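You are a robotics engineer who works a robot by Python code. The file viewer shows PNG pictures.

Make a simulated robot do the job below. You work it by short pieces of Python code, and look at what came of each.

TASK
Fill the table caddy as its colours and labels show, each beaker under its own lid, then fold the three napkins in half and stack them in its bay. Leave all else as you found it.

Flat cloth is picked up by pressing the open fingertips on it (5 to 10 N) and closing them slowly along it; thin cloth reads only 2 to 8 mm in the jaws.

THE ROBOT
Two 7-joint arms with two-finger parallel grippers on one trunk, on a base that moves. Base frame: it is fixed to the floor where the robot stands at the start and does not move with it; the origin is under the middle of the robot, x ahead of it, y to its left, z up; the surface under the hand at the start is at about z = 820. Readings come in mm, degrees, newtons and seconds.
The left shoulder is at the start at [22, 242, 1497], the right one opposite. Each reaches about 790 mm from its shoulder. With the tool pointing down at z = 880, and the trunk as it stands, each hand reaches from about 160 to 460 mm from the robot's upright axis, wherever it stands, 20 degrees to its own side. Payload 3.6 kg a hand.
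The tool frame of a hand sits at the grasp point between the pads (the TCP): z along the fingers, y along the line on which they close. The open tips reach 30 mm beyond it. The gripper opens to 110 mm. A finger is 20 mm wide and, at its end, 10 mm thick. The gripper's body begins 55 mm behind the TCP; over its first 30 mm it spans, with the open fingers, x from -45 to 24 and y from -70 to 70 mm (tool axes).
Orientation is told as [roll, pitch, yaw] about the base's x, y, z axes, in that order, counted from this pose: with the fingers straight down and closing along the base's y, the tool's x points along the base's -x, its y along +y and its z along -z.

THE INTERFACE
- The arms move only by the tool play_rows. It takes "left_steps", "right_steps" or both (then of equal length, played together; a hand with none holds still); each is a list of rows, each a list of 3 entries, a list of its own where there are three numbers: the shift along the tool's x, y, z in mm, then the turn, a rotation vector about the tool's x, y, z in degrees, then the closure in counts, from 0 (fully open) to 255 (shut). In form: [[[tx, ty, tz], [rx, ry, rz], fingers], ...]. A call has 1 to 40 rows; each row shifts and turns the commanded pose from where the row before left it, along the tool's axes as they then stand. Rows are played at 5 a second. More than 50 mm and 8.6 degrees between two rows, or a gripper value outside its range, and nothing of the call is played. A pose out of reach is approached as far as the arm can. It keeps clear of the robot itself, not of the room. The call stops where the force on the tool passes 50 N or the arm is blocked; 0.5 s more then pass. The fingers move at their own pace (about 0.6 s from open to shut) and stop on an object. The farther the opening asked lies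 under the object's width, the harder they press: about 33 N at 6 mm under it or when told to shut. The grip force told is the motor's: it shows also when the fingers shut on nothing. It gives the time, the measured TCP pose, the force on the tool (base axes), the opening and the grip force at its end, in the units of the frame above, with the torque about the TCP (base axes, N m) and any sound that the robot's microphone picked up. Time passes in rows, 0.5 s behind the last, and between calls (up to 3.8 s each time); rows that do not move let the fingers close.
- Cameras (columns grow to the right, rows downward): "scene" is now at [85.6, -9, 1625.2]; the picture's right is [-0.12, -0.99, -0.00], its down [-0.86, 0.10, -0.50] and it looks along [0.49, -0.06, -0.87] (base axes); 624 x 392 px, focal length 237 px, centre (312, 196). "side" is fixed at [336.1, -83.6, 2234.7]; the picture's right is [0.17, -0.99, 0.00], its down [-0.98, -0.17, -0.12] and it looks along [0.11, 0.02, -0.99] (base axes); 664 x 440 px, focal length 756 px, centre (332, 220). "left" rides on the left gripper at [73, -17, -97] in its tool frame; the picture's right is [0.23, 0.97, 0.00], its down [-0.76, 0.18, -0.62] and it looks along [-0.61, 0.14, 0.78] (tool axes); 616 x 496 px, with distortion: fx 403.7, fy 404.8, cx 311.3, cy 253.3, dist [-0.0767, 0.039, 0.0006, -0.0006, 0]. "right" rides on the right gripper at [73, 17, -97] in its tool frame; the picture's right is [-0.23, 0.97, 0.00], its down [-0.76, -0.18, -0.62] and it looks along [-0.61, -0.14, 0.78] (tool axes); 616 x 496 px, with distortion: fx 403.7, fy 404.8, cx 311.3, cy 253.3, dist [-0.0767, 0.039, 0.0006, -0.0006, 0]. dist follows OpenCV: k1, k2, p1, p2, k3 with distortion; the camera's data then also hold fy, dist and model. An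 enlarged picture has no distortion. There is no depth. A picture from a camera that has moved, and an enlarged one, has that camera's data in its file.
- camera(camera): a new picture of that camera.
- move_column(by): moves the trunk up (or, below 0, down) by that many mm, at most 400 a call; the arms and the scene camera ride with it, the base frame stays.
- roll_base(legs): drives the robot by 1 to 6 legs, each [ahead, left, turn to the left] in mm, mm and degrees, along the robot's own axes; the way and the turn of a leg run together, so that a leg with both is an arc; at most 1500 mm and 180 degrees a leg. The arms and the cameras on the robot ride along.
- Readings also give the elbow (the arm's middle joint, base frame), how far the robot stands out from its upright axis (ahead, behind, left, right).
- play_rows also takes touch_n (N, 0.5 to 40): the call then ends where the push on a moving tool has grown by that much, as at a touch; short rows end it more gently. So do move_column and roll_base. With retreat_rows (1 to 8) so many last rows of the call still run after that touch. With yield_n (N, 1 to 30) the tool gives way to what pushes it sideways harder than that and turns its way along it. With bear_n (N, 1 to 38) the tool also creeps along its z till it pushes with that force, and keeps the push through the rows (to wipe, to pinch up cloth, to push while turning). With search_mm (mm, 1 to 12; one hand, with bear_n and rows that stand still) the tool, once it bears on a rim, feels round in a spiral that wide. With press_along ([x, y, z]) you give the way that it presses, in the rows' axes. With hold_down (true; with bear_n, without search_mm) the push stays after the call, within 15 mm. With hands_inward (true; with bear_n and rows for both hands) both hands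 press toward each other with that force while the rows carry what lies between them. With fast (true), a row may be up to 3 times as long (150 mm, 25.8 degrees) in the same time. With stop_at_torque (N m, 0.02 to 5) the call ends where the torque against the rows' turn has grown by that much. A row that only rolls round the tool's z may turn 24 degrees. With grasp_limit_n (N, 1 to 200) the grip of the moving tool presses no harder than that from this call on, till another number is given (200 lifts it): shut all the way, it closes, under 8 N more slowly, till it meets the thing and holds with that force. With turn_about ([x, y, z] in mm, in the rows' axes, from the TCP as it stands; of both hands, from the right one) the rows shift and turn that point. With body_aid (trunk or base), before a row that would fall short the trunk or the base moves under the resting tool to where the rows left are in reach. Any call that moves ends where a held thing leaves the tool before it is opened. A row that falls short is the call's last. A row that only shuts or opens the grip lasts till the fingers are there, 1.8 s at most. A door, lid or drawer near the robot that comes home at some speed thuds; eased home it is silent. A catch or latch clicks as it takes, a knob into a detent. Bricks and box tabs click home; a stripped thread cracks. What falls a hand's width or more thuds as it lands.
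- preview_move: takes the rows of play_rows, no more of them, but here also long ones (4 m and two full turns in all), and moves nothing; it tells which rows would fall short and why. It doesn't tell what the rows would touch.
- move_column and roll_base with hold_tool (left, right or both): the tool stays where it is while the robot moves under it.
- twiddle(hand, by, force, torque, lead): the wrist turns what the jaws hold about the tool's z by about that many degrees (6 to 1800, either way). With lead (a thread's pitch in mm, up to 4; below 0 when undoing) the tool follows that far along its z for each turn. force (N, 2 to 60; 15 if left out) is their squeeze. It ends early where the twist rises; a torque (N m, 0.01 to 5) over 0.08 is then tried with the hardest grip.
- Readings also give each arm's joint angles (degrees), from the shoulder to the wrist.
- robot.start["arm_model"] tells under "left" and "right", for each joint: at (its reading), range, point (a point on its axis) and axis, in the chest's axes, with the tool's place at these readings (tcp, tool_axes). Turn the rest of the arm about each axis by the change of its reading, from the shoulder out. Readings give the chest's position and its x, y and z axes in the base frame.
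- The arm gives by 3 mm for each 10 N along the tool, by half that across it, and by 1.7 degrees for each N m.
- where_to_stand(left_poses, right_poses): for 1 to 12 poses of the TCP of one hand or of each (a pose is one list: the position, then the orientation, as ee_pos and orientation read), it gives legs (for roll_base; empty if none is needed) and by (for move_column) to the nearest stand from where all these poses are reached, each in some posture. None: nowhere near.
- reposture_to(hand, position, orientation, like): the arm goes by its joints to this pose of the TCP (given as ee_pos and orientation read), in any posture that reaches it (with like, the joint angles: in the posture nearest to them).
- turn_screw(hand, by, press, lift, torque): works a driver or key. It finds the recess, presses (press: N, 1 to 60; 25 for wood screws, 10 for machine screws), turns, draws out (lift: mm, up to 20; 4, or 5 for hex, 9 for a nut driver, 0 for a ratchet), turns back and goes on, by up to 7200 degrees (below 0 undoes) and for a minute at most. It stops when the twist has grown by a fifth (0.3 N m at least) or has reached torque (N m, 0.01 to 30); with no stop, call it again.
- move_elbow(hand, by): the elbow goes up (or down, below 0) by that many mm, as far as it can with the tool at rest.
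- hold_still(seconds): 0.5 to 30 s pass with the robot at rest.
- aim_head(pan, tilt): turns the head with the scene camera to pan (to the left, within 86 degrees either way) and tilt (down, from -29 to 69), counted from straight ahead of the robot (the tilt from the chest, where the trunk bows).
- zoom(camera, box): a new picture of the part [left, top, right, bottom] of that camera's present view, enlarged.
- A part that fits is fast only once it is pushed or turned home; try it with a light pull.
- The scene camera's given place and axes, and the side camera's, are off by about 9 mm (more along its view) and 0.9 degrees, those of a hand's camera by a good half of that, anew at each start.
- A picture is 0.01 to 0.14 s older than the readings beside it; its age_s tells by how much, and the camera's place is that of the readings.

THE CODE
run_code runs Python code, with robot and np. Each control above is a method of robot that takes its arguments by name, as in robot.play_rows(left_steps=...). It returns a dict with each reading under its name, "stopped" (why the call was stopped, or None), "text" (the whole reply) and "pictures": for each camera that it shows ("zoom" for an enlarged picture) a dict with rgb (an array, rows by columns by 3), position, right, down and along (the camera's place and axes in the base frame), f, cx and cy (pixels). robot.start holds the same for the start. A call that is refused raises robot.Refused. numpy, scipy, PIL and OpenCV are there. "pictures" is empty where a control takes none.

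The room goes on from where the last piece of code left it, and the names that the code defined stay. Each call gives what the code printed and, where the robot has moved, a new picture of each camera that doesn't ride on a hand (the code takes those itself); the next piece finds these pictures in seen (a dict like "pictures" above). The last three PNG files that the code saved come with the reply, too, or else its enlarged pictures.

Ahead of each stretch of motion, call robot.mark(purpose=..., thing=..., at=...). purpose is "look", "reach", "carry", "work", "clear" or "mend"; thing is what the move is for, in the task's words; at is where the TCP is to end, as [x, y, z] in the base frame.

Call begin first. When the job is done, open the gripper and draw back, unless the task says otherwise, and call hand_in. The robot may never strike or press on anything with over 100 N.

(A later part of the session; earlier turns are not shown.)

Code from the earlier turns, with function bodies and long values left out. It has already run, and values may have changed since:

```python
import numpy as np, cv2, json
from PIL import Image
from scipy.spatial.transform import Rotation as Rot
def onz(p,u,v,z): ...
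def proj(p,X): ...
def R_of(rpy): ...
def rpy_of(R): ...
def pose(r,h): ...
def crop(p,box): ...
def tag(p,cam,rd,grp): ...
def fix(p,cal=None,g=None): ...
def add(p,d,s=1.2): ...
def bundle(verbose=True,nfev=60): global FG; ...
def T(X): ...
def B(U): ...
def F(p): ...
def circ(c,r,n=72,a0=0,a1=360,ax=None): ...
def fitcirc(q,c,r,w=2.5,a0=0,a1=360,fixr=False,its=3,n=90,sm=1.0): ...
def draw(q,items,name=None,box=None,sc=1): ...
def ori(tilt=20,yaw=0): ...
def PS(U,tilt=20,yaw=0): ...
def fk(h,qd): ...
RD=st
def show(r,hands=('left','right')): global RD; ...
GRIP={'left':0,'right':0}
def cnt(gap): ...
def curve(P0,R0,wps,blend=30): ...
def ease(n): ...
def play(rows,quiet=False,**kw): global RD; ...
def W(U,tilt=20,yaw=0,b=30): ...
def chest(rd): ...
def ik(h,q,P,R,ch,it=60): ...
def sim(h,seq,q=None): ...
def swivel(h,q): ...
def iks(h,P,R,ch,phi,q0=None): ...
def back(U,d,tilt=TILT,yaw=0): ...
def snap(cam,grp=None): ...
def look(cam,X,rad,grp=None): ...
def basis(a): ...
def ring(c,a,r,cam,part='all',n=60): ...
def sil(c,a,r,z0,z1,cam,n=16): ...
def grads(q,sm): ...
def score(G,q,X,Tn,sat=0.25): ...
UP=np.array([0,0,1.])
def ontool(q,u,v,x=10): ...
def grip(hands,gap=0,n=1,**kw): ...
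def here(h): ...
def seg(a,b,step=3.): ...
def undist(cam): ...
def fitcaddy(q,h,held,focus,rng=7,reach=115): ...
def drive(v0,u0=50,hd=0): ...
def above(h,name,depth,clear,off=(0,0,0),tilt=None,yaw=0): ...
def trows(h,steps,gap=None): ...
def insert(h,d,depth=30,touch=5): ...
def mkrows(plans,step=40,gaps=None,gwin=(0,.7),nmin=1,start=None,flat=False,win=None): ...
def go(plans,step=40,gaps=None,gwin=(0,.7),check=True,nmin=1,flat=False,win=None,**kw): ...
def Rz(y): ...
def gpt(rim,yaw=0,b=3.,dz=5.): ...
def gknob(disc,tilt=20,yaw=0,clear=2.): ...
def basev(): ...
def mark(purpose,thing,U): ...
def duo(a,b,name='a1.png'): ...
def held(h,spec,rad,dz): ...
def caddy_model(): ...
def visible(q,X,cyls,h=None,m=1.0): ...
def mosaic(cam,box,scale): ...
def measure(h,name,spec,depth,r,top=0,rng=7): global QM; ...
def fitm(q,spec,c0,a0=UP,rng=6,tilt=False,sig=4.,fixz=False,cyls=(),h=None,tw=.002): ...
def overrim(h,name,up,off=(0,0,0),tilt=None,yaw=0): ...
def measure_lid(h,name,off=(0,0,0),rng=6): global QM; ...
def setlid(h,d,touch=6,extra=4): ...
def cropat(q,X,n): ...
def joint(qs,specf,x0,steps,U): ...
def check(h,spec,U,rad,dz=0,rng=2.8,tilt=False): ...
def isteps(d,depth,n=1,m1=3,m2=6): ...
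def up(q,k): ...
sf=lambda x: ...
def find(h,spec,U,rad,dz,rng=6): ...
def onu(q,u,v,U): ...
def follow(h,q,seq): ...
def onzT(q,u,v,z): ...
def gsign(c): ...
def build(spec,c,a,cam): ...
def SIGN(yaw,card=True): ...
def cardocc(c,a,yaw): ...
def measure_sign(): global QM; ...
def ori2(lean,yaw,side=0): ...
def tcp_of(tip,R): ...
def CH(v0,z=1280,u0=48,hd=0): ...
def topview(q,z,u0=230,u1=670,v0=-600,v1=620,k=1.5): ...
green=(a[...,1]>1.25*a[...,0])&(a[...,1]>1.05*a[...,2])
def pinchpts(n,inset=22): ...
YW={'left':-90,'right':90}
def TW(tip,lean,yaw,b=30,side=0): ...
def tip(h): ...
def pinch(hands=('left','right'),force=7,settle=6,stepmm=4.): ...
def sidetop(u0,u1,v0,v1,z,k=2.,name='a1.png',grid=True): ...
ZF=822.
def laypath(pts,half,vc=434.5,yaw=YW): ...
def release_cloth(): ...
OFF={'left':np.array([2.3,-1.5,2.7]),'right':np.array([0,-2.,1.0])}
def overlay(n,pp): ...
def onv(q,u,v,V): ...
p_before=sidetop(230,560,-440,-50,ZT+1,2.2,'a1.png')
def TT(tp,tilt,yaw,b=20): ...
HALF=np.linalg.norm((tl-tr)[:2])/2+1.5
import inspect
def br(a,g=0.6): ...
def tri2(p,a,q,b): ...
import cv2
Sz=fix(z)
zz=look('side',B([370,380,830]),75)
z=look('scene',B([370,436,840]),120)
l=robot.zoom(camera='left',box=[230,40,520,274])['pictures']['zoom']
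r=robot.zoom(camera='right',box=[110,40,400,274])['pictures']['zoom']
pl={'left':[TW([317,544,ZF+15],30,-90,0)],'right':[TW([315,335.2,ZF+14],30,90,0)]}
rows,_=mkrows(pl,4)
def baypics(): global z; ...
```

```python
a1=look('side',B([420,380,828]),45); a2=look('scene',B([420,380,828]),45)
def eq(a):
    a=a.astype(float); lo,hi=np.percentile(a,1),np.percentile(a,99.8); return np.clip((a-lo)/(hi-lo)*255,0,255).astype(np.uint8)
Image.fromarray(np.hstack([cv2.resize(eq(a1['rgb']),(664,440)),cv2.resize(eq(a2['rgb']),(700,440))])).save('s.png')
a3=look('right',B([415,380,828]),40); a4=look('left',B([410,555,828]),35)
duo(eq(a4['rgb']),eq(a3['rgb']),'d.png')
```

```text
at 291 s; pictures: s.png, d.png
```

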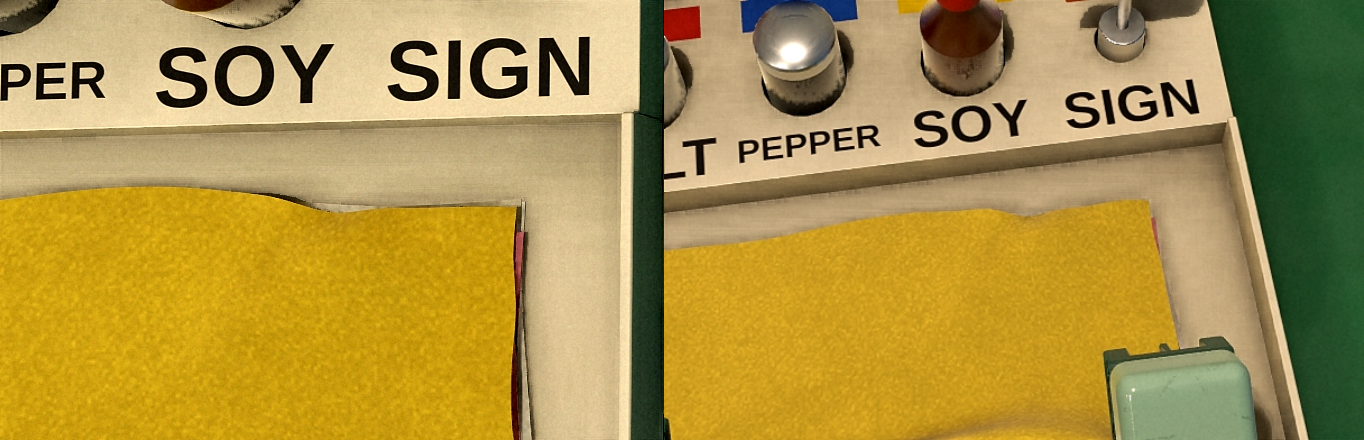

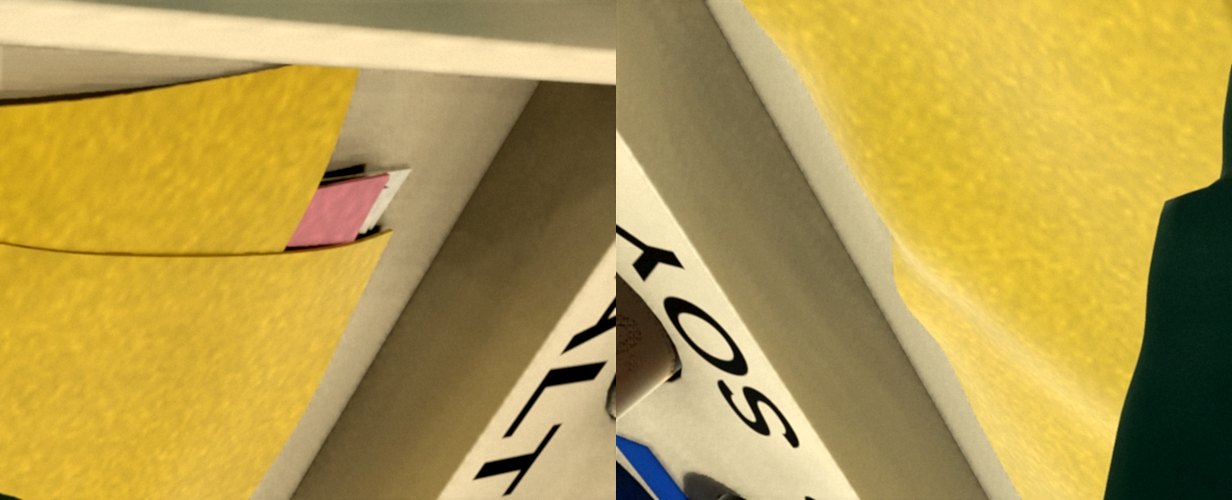

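```python
import os,glob
print(sorted([(round(os.path.getmtime(f_)),f_) for f_ in glob.glob('*.png')])[-12:])
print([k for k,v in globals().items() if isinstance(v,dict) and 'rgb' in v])
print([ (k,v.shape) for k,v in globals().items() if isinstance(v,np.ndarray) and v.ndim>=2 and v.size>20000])
Image.fromarray((green*255).astype(np.uint8)).save('s.png')
```

```text
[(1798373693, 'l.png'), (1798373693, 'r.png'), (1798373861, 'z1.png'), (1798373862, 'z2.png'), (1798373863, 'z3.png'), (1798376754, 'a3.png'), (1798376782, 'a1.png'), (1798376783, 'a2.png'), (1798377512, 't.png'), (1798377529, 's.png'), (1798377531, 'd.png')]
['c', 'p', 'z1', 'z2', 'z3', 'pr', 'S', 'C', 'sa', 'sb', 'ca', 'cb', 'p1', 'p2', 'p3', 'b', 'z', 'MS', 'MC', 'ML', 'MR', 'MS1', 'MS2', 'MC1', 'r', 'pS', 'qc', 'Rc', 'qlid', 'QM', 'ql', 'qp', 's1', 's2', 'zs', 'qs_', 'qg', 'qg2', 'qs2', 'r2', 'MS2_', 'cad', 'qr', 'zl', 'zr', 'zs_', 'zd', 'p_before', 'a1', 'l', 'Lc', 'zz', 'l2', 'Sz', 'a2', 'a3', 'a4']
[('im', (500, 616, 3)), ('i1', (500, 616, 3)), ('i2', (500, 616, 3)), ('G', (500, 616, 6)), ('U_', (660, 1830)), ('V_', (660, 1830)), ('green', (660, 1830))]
at 291 s; pictures: s.png
```

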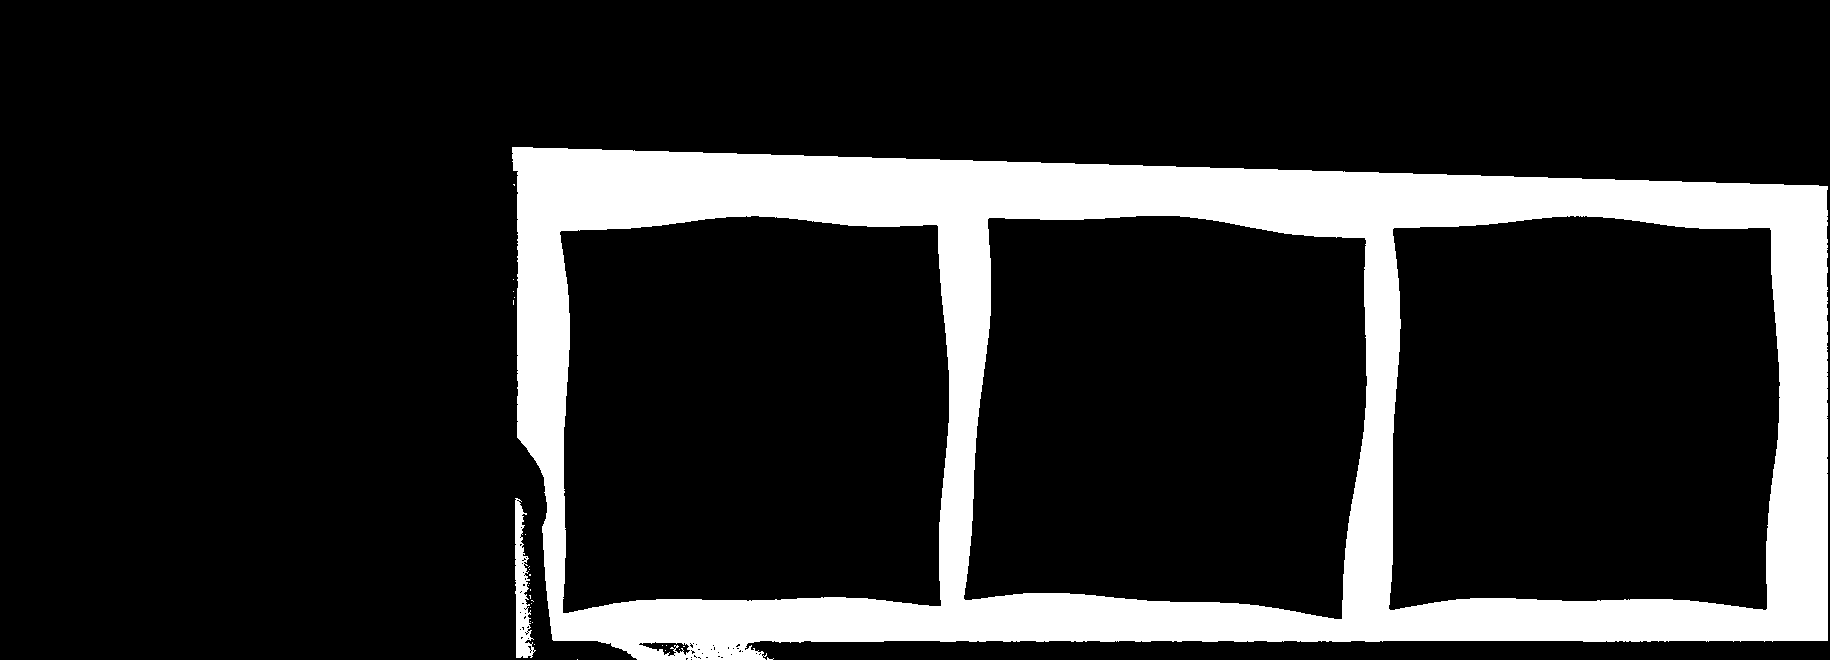

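View a3.png

```text
The path a3.png is not an absolute path, it should start with `/`. Maybe you meant /a3.png?
```

```python
print(os.getcwd())
Image.open('a3.png').save('s.png'); 
for k in ('p_before','zd','zs_','qs_'):
    print(k,globals()[k]['cam'],globals()[k]['rgb'].shape)
Image.fromarray(p_before['rgb']).save('t.png')
```

```text
/workdir/runs/start0
p_before side (654, 767, 3)
zd side (440, 664, 3)
zs_ scene (392, 624, 3)
qs_ scene (392, 624, 3)
at 291 s; pictures: s.png, t.png
```

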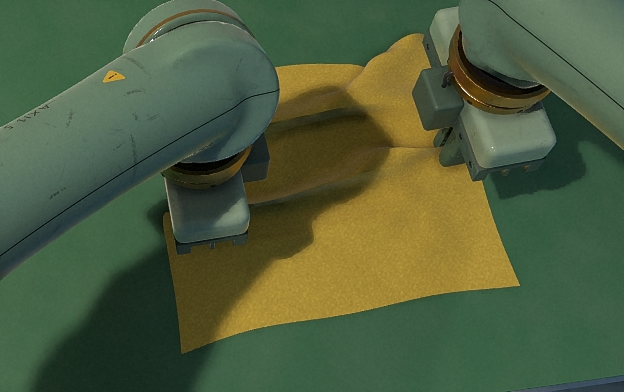

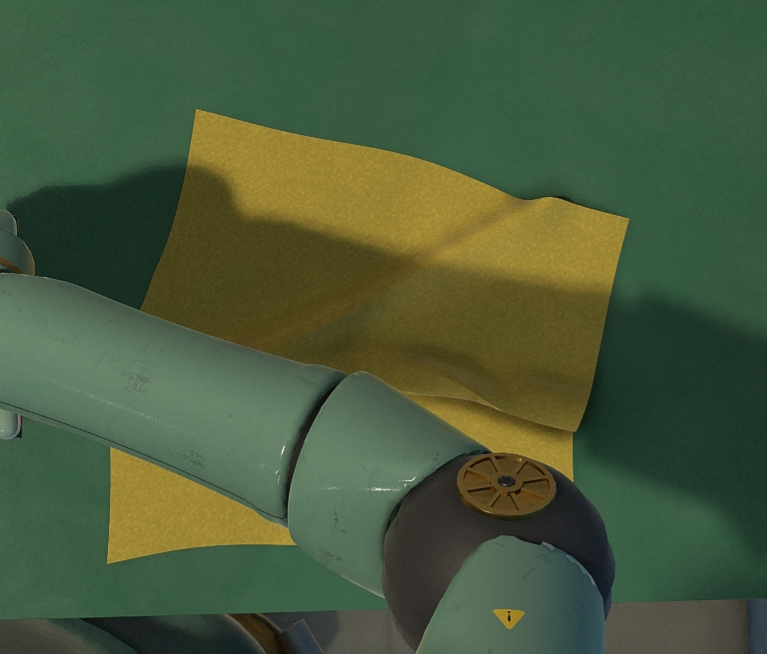

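```python
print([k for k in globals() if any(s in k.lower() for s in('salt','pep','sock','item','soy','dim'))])
for k in ('SOCK','ITEMS','SALT','PEP'):
    if k in globals(): print(k,globals()[k])
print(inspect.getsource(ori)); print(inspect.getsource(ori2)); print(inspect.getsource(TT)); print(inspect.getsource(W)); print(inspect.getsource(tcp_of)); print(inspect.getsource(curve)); print(OFF)
q=fix(look('scene',B([490,500,870]),75)); im=br(q['rgb'],.8).copy()
for (U,V) in((499,549),(499,472)):
    for zz_ in (846,870,880,890,900,910,920):
        x=proj(q,B([U,V,zz_])); cv2.circle(im,(int(x[0]),int(x[1])),1,(255,0,0),-1); cv2.putText(im,str(zz_),(int(x[0])+4,int(x[1])+3),0,.28,(0,255,255),1)
Image.fromarray(im).resize((1248,784),Image.LANCZOS).save('t.png')
duo(br(snap('left')['rgb']),br(snap('right')['rgb']),'d.png')
```

```text
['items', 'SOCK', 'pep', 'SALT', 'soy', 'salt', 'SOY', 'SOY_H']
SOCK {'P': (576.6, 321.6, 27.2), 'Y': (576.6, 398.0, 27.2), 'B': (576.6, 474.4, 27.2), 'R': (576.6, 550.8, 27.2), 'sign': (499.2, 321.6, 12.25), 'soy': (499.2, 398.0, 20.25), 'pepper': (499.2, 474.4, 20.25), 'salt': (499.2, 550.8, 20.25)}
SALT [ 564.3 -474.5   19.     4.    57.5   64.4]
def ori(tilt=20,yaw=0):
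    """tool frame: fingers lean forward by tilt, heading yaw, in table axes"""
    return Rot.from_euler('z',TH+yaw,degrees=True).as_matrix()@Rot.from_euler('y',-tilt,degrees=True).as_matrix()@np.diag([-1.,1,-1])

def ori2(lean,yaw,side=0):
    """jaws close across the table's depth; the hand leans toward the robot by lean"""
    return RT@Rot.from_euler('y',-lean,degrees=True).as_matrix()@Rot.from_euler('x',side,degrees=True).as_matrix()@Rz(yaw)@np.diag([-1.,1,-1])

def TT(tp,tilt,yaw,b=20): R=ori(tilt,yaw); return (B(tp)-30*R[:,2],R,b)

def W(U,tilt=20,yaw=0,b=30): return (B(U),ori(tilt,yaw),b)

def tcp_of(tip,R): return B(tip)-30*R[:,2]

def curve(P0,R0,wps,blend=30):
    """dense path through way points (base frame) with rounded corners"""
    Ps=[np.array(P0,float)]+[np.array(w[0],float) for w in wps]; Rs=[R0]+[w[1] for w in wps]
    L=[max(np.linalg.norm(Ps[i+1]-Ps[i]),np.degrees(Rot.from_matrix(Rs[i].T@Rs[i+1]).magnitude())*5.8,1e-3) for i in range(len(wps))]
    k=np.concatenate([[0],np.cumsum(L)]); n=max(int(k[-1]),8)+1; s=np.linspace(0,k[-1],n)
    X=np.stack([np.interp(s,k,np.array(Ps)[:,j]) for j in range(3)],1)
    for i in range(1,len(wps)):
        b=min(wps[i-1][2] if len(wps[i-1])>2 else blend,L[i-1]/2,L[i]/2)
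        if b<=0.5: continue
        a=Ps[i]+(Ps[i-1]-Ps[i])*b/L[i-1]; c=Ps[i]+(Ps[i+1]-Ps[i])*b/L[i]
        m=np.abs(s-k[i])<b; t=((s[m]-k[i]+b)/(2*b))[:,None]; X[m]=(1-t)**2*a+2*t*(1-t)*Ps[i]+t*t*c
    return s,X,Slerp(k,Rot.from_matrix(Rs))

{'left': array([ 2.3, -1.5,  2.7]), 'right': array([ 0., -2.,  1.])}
at 291 s; pictures: t.png, d.png
```

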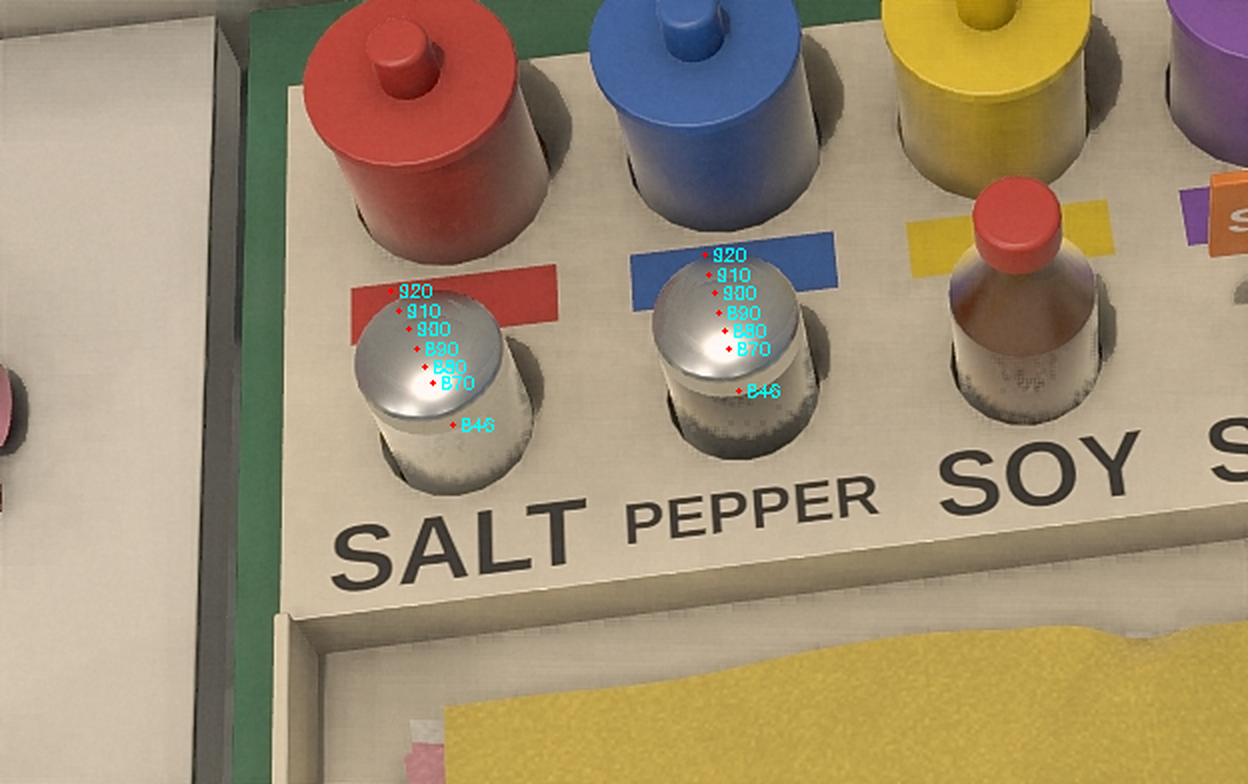

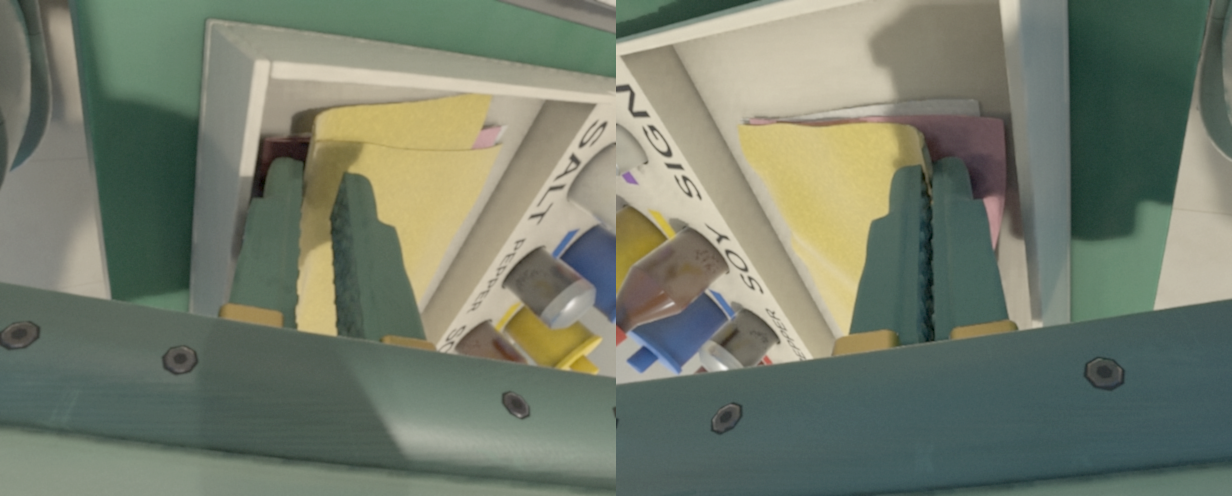

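```python
def lay2(pts,dl=11,dr=-1,vc=434,dy=-3.3,half=HALF-.2):
    out={}
    for h,s,du in(('left',1,dl+1.2),('right',-1,dr-1.2)):
        out[h]=[TW([u+du,vc+s*half,ZF+z_+s],lean,YW[h]+dy,b_) for u,z_,lean,b_ in pts]
    return out
pl=lay2([(345,52,24,15),(392,100,10,15),(433,134,0,6),(433,121,0,8),(408,103,6,10),(379,77,15,10),(345,45,26,15),(316.5,16,35,0)])
rows,_=mkrows(pl,14)
for h in YW:
    rows[h+'_steps']=[[[0,0,0],[0,0,0],255]]*3+[[r_[0],r_[1],255] for r_ in rows[h+'_steps']]
print(len(rows['left_steps']))
t=robot.preview_move(**{k:v[:40] for k,v in rows.items()})['text']; print(t)
```

```text
35
every row is in reach
at 291 s; pictures: scene, side
```

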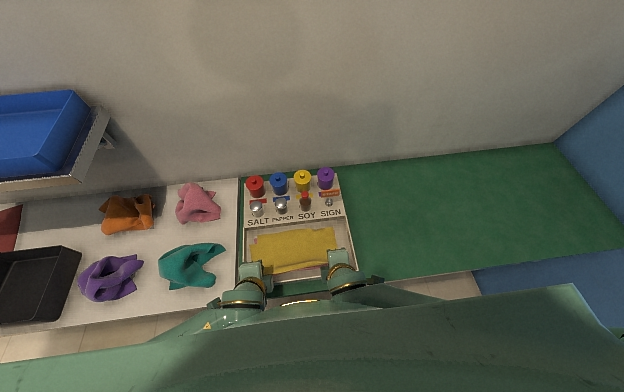

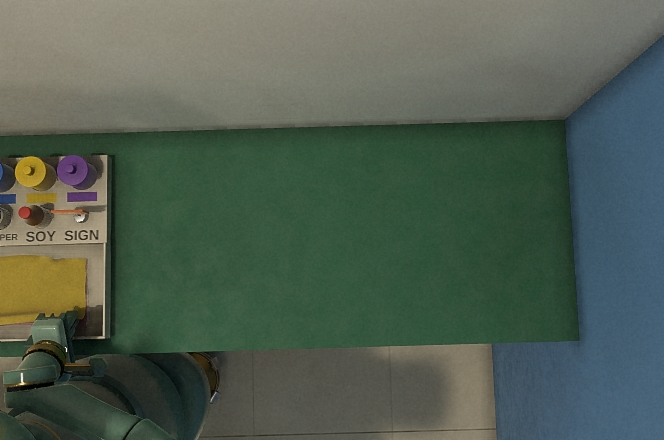

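```python
mark('mend','yellow napkin',[315-15,544,ZF+15+26])
P,R=pose(RD,'left'); d=R.T@B([-1.5,0,0])
play({'left_steps':[[[float(x) for x in d],[0,0,0],cnt(6)],[[float(x) for x in d],[0,0,0],255],[[0,0,0],[0,0,0],255]]})
baypics()
```

```text
t 291.8 stopped: None | base [ 46.8 426.9] -0.3 | chest [  51.6  427.1 1411.2] [0.0203, 0.0041, 0.9998] | out [280.0, 310.0, 430.0, 410.0]
  left tcp [297.2 544.5 862.8] rpy [ 30.1  -0.3 -90.2] F [ 1.  -0.1  3.5] gap 2.0 grip 33.2 elbow [  80.3  790.5 1122.9] q [  0  28 -64 102   3 -77   6]
   > left joints allow a turn about the tool's z of: [250.0, -140.0]
at 292 s; pictures: scene, side, t.png, d.png
```

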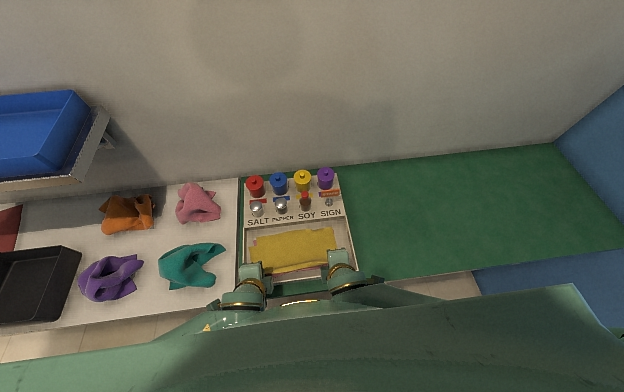

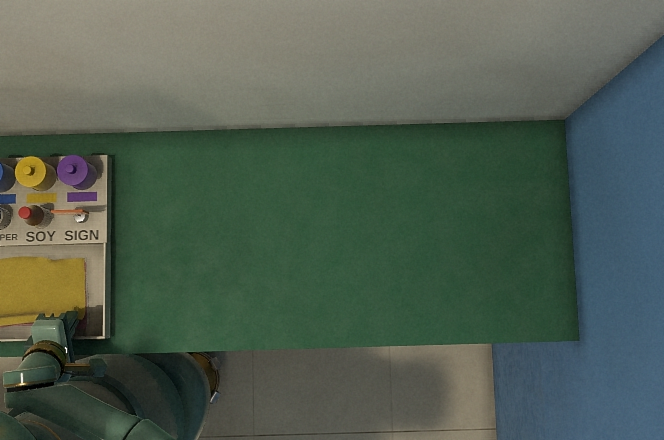

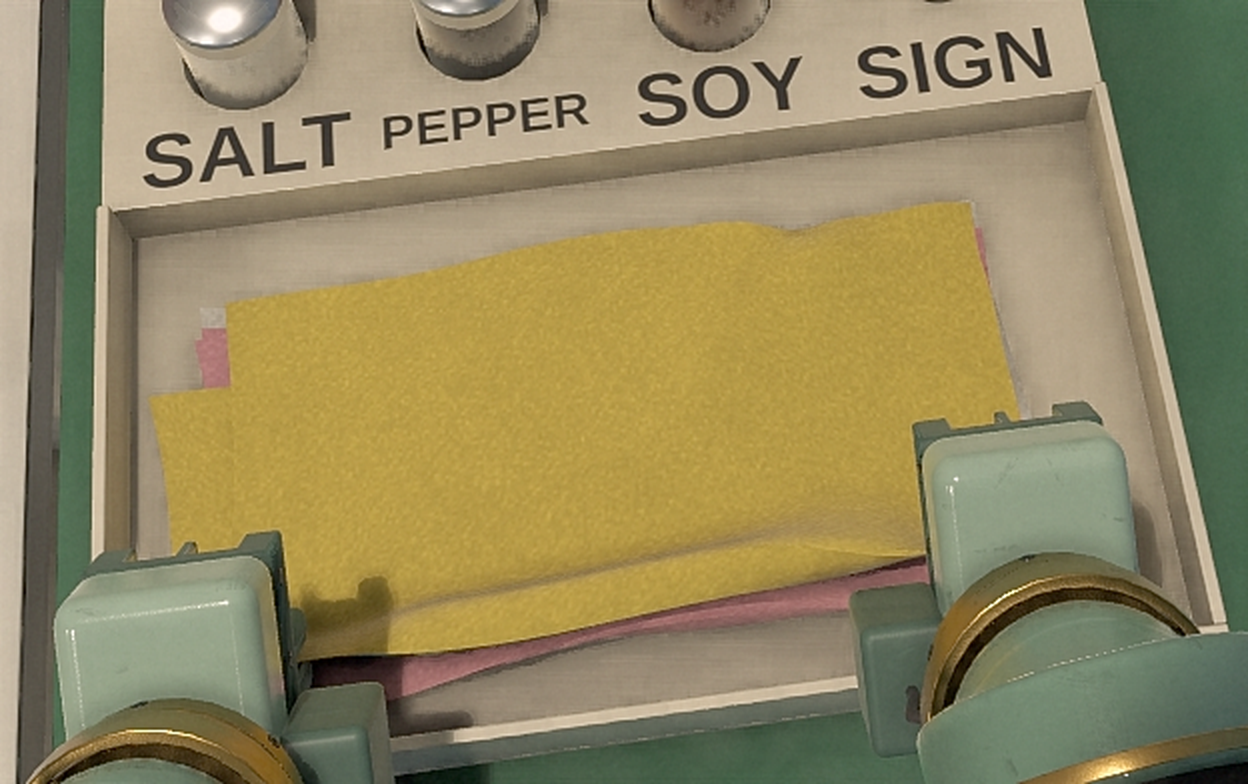

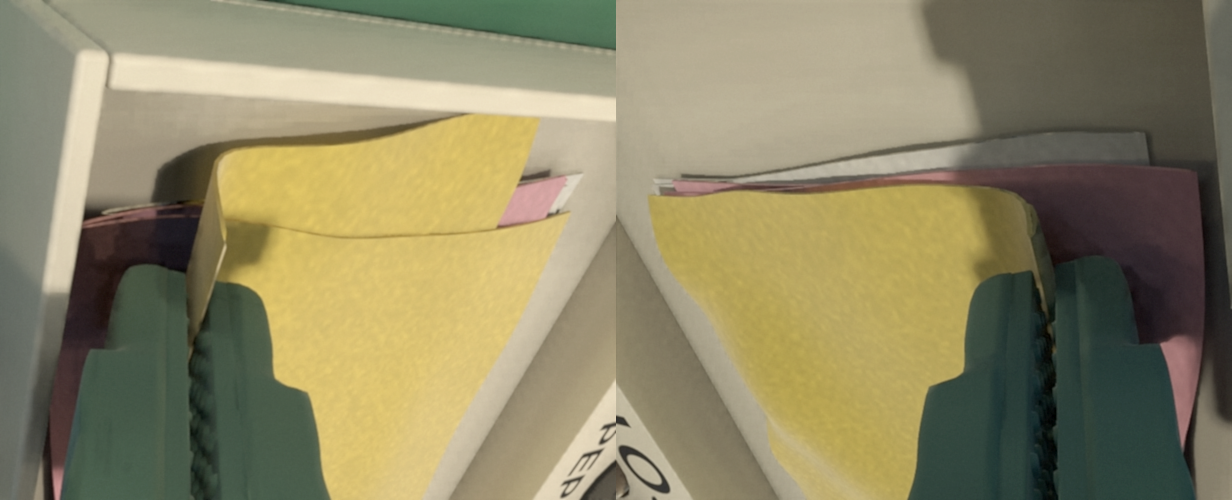

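```python
mark('mend','yellow napkin',[439,434,ZF+134+30])
pl=lay2([(314,24,30,6),(345,56,22,15),(392,102,10,15),(433,134,0,0)])
pl['left'][0]=TW([314,543,ZF+25],30,-90,6); pl['right'][0]=TW([315,334.5,ZF+23],30,90,6)
go(pl,step=18)
print(tip('left'),tip('right'))
z=look('scene',B([400,436,870]),130); Image.fromarray(br(z['rgb'],.8)).resize((1248,784),Image.LANCZOS).save('t.png')
l=robot.zoom(camera='left',box=[160,10,470,260])['pictures']['zoom']; r=robot.zoom(camera='right',box=[150,10,460,260])['pictures']['zoom']
duo(br(l['rgb']),br(r['rgb']),'d.png')
```

```text
t 294.9 stopped: None | base [ 46.8 426.9] -0.3 | chest [  52.   427.  1411.3] [0.0206, 0.0043, 0.9998] | out [460.0, 310.0, 360.0, 340.0]
  left tcp [445.1 538.4 986.1] rpy [  0.    0.3 -93.3] F [-0.4 -0.   0.1] gap 2.0 grip 33.1 elbow [ 222.9  720.7 1141.1] q [  26   13  -42   92   72 -128   -5]
  right tcp [431.1 330.1 985.5] rpy [-0.1  0.2 86.5] F [-0.8  0.2  0.2] gap 2.0 grip 18.2 elbow [ 203.6  157.7 1129. ] q [  22    8  -38   93   68 -132    1]
   > left joints allow a turn about the tool's z of: [170.0, -130.0]
   > right joints allow a turn about the tool's z of: [80.0, -180.0]
[445.1 538.5 956.1] [431.2 330.  955.5]
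at 296 s; pictures: scene, side, t.png, d.png
```

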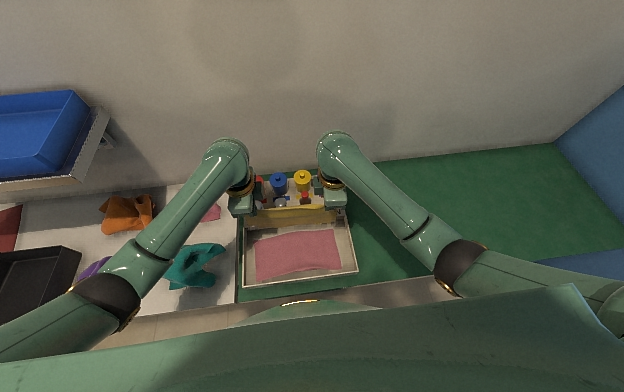

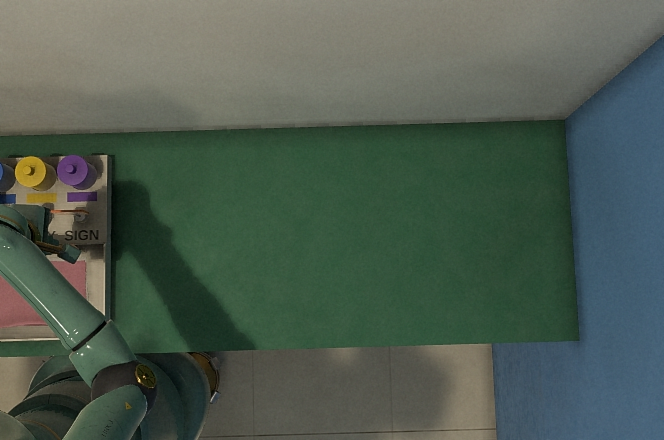

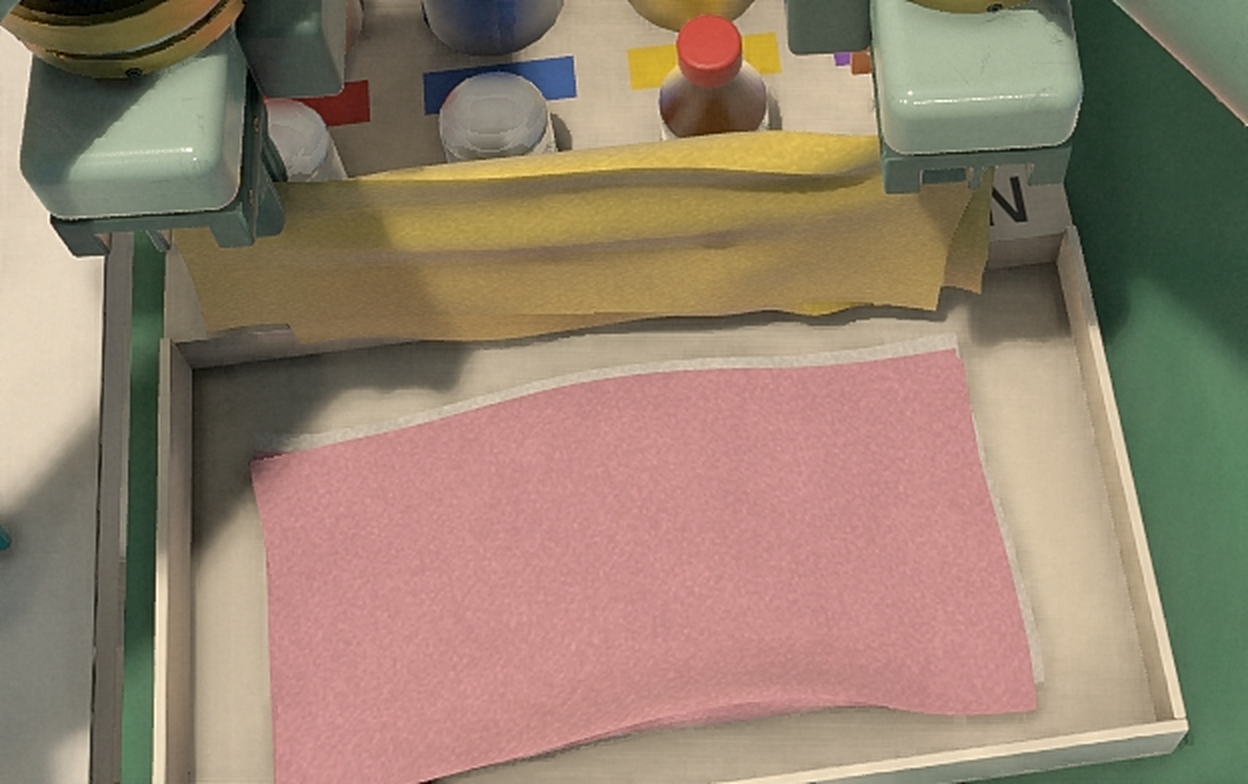

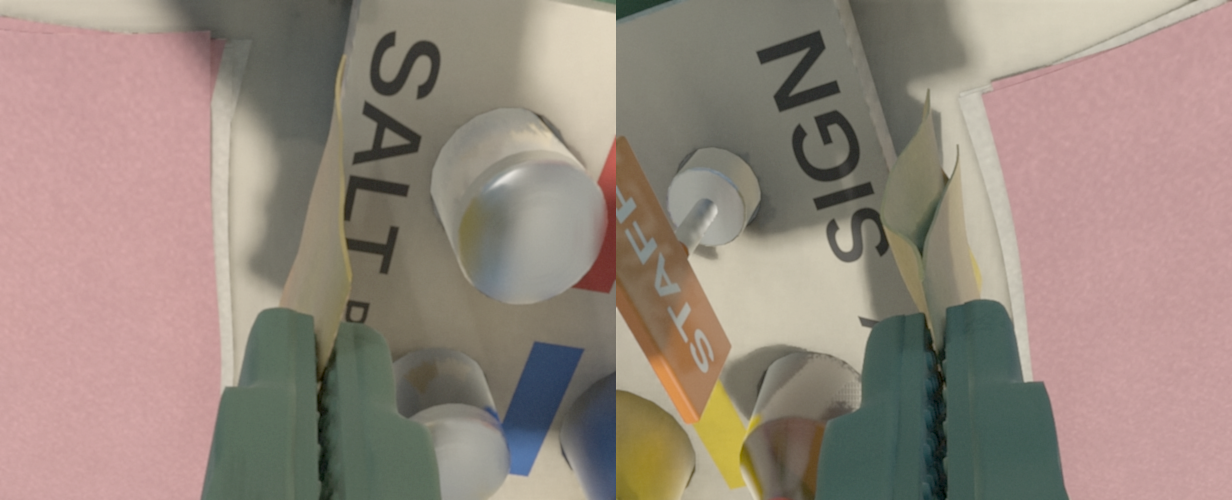

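```python
mark('mend','yellow napkin',[322-17,434,ZF+16+25])
go(lay2([(431,122,0,8),(408,103,6,10),(379,77,15,10),(345,45,26,15),(315,17,35,0)]),step=13)
print(tip('left'),tip('right'))
baypics()
```

```text
t 299.7 stopped: None | base [ 46.8 426.9] -0.3 | chest [  51.7  426.9 1411.3] [0.0203, 0.0042, 0.9998] | out [290.0, 310.0, 430.0, 410.0]
  left tcp [309.3 537.7 864.7] rpy [ 34.8   1.5 -92.9] F [0.1 0.1 0.2] gap 2.0 grip 33.2 elbow [  79.7  783.3 1120.2] q [  0  26 -64 100  -4 -75   5]
  right tcp [295.6 330.1 862.7] rpy [-34.7  -2.3  87.1] F [-0.4 -0.2  0.8] gap 2.0 grip 18.8 elbow [  64.6   84.7 1114. ] q [ -2  24 -64  99  -6 -76  11]
   > left joints allow a turn about the tool's z of: [250.0, -140.0]
   > right joints allow a turn about the tool's z of: [130.0, -250.0]
[326.4 537.5 840.1] [312.7 330.3 838.1]
at 300 s; pictures: scene, side, t.png, d.png
```

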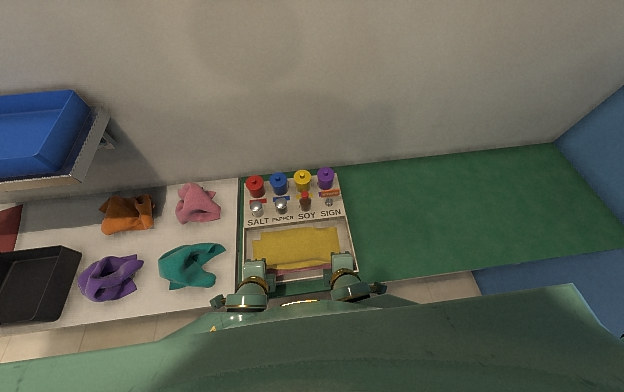

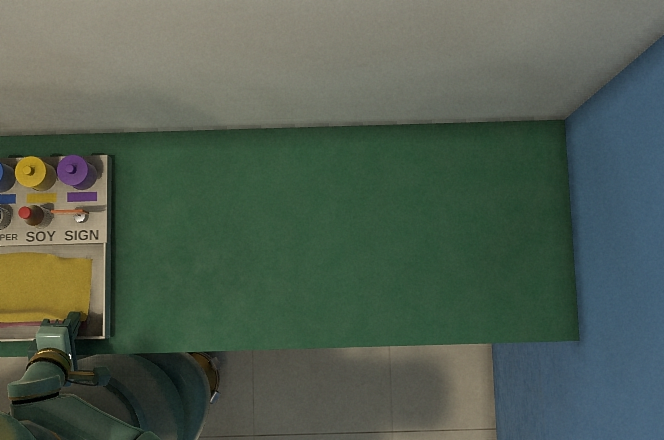

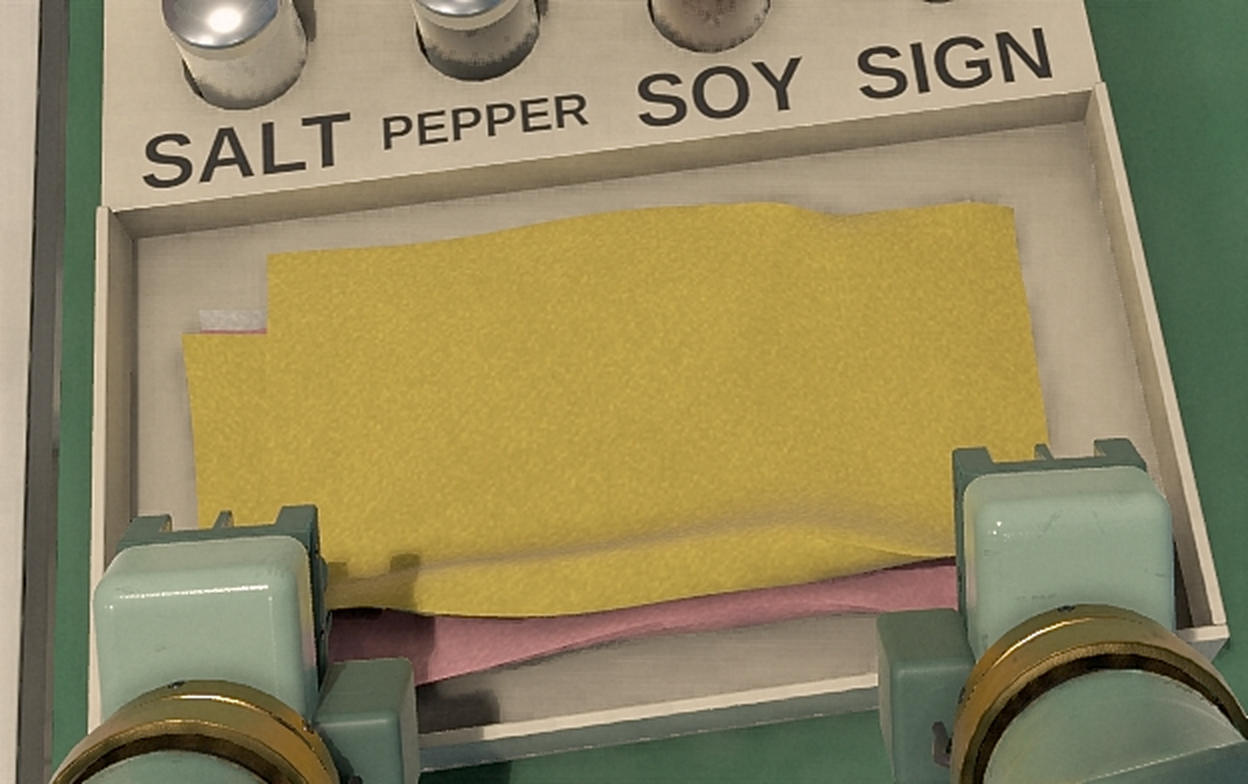

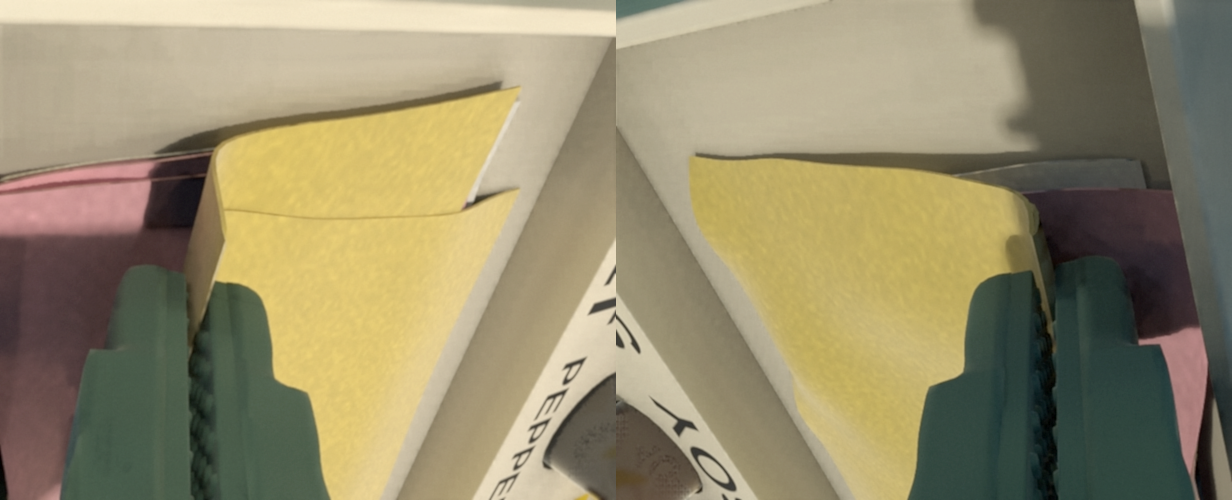

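```python
Sz=fix(z); So=fix(look('scene',B([400,436,870]),130))
print('white hem',[T(onz(So,a/2,b_/2,ZF+2)).round(1)[:2].tolist() for a,b_ in((252,437),(330,430),(420,412),(500,392),(620,366))])
print('top hem',[T(onz(Sz,a/2,b_/2,ZF+4)).round(1)[:2].tolist() for a,b_ in((268,254),(350,250),(430,243),(500,230),(1013,208))])
print('bot L',T(onz(Sz,183/2,335/2,ZF+6)).round(1),'white L',T(onz(Sz,100,155,ZF+2)).round(1),'wall foot',T(onz(Sz,135/2,238/2,ZF)).round(1),T(onz(Sz,200,102,ZF)).round(1))
Lc=fix(tag(robot.zoom(camera='left',box=[230,40,520,274])['pictures']['zoom'],'left',RD,None))
print('tri top L',tri2(Sz,(134,127),Lc,(518,189)),'bot L',tri2(Sz,(91.5,167.5),Lc,(521,86)))
# trial of the path to the pinch
def relrows(h):
    P,R=pose(RD,h); upv=R.T@UP
    return [[[float(x) for x in upv*2],[0,0,0],cnt(14)],[[float(x) for x in upv*1.5],[0,0,0],cnt(14)],[[0,0,0],[0,0,0],cnt(14)]]+[[[float(x) for x in np.array([0,0,-s])+upv*w],[0,0,0],cnt(14)] for s,w in((7,0),(9,2),(8,5))]
def after(h,rows):
    P,R=pose(RD,h)
    for t_,r_,g_ in rows: P=P+R@np.array(t_); R=R@Rot.from_rotvec(np.radians(r_)).as_matrix()
    return P,R
r1=relrows('left'); st=after('left',r1)
g_=GRIP['left']; GRIP['left']=cnt(14)
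r2_,_=mkrows({'left':[TW([345,535,ZF+70],22,-75,25),TW([420,525,ZF+62],3,-8,20),TT([435,522,ZF+30],0,0,0)]},30,gaps={'left':20},start={'left':st},flat=False)
GRIP['left']=g_
rowsA={'left_steps':r1+r2_['left_steps']}
print(len(rowsA['left_steps']),robot.preview_move(**rowsA)['text'])
```

```text
white hem [[418.6, 568.6], [417.6, 541.3], [420.0, 509.6], [423.8, 481.1], [427.9, 437.9]]
top hem [[435.4, 545.7], [433.3, 519.4], [432.3, 493.7], [433.7, 470.9], [419.2, 304.9]]
bot L [410.9 572.7 828. ] white L [420.1 568.1 824. ] wall foot [448.4 589.4 822. ] [448.8 503.1 822. ]
tri top L (array([436.7, 547.4, 825.6]), 3.6) bot L (array([410.7, 573.8, 831.3]), 4.0)
28 every row is in reach
at 300 s; pictures: scene, side, 813_zoom.png, 814_zoom.png
```

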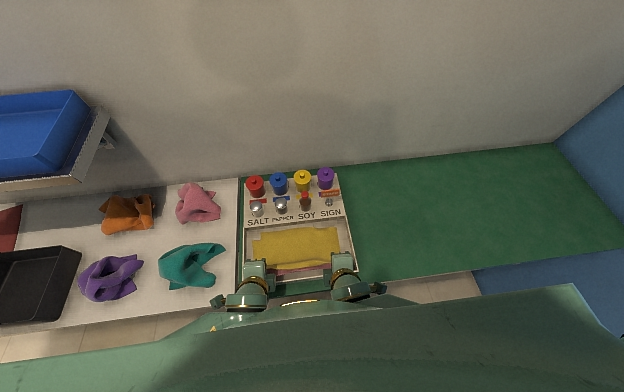

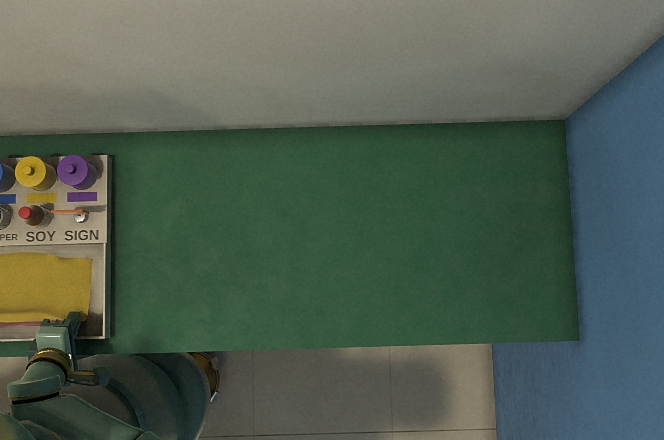

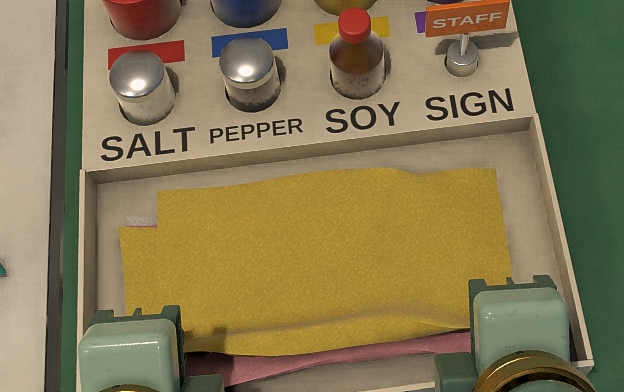

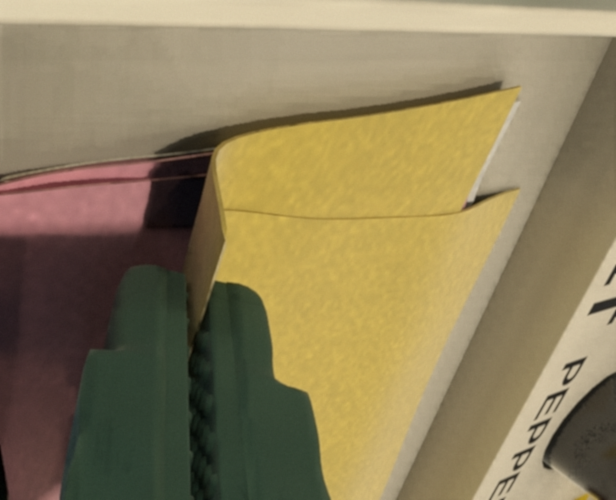

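```python
mark('mend','yellow napkin',[435,522,ZF+60])
play(rowsA)
print(tip('left'),tip('right'))
z=look('scene',B([370,436,840]),120); Image.fromarray(br(z['rgb'],.8)).resize((1248,784),Image.LANCZOS).save('t.png')
Lf=fix(snap('left')); Lc=fix(look('left',B([425,530,826]),55))
def grid(q,zz_,us,vs,g=.8):
    im=br(q['rgb'],g).copy()
    for U in us:
        for V in vs:
            x=proj(q,B([U,V,zz_])); cv2.circle(im,(int(x[0]),int(x[1])),1,(255,0,0),-1)
        x=proj(q,B([U,vs[-1],zz_])); cv2.putText(im,str(U),(int(x[0])-28,int(x[1])+3),0,.35,(0,0,255),1)
    for V in vs:
        x=proj(q,B([us[0],V,zz_])); cv2.putText(im,str(V),(int(x[0])-10,int(x[1])+14),0,.35,(0,0,255),1)
    return im
duo(br(Lf['rgb'],.8)[:496],grid(Lc,ZF+3,range(400,451,10),range(490,581,10))[:496],'d.png')
```

```text
t 305.7 stopped: None | base [ 46.8 426.9] -0.3 | chest [  51.9  426.7 1411.5] [0.0205, 0.0041, 0.9998] | out [450.0, 310.0, 300.0, 410.0]
  left tcp [435.8 522.2 882.1] rpy [0.1 0.  0.3] F [-0.4 -0.1  0.4] gap 20.1 grip 0.0 elbow [ 170.1  628.4 1115.8] q [  14   -5  -21   73   33 -106   55]
   > left joints allow a turn about the tool's z of: [250.0, 0.0]
[435.8 522.3 852.1] [313.  330.1 838. ]
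at 306 s; pictures: scene, side, t.png, d.png
```

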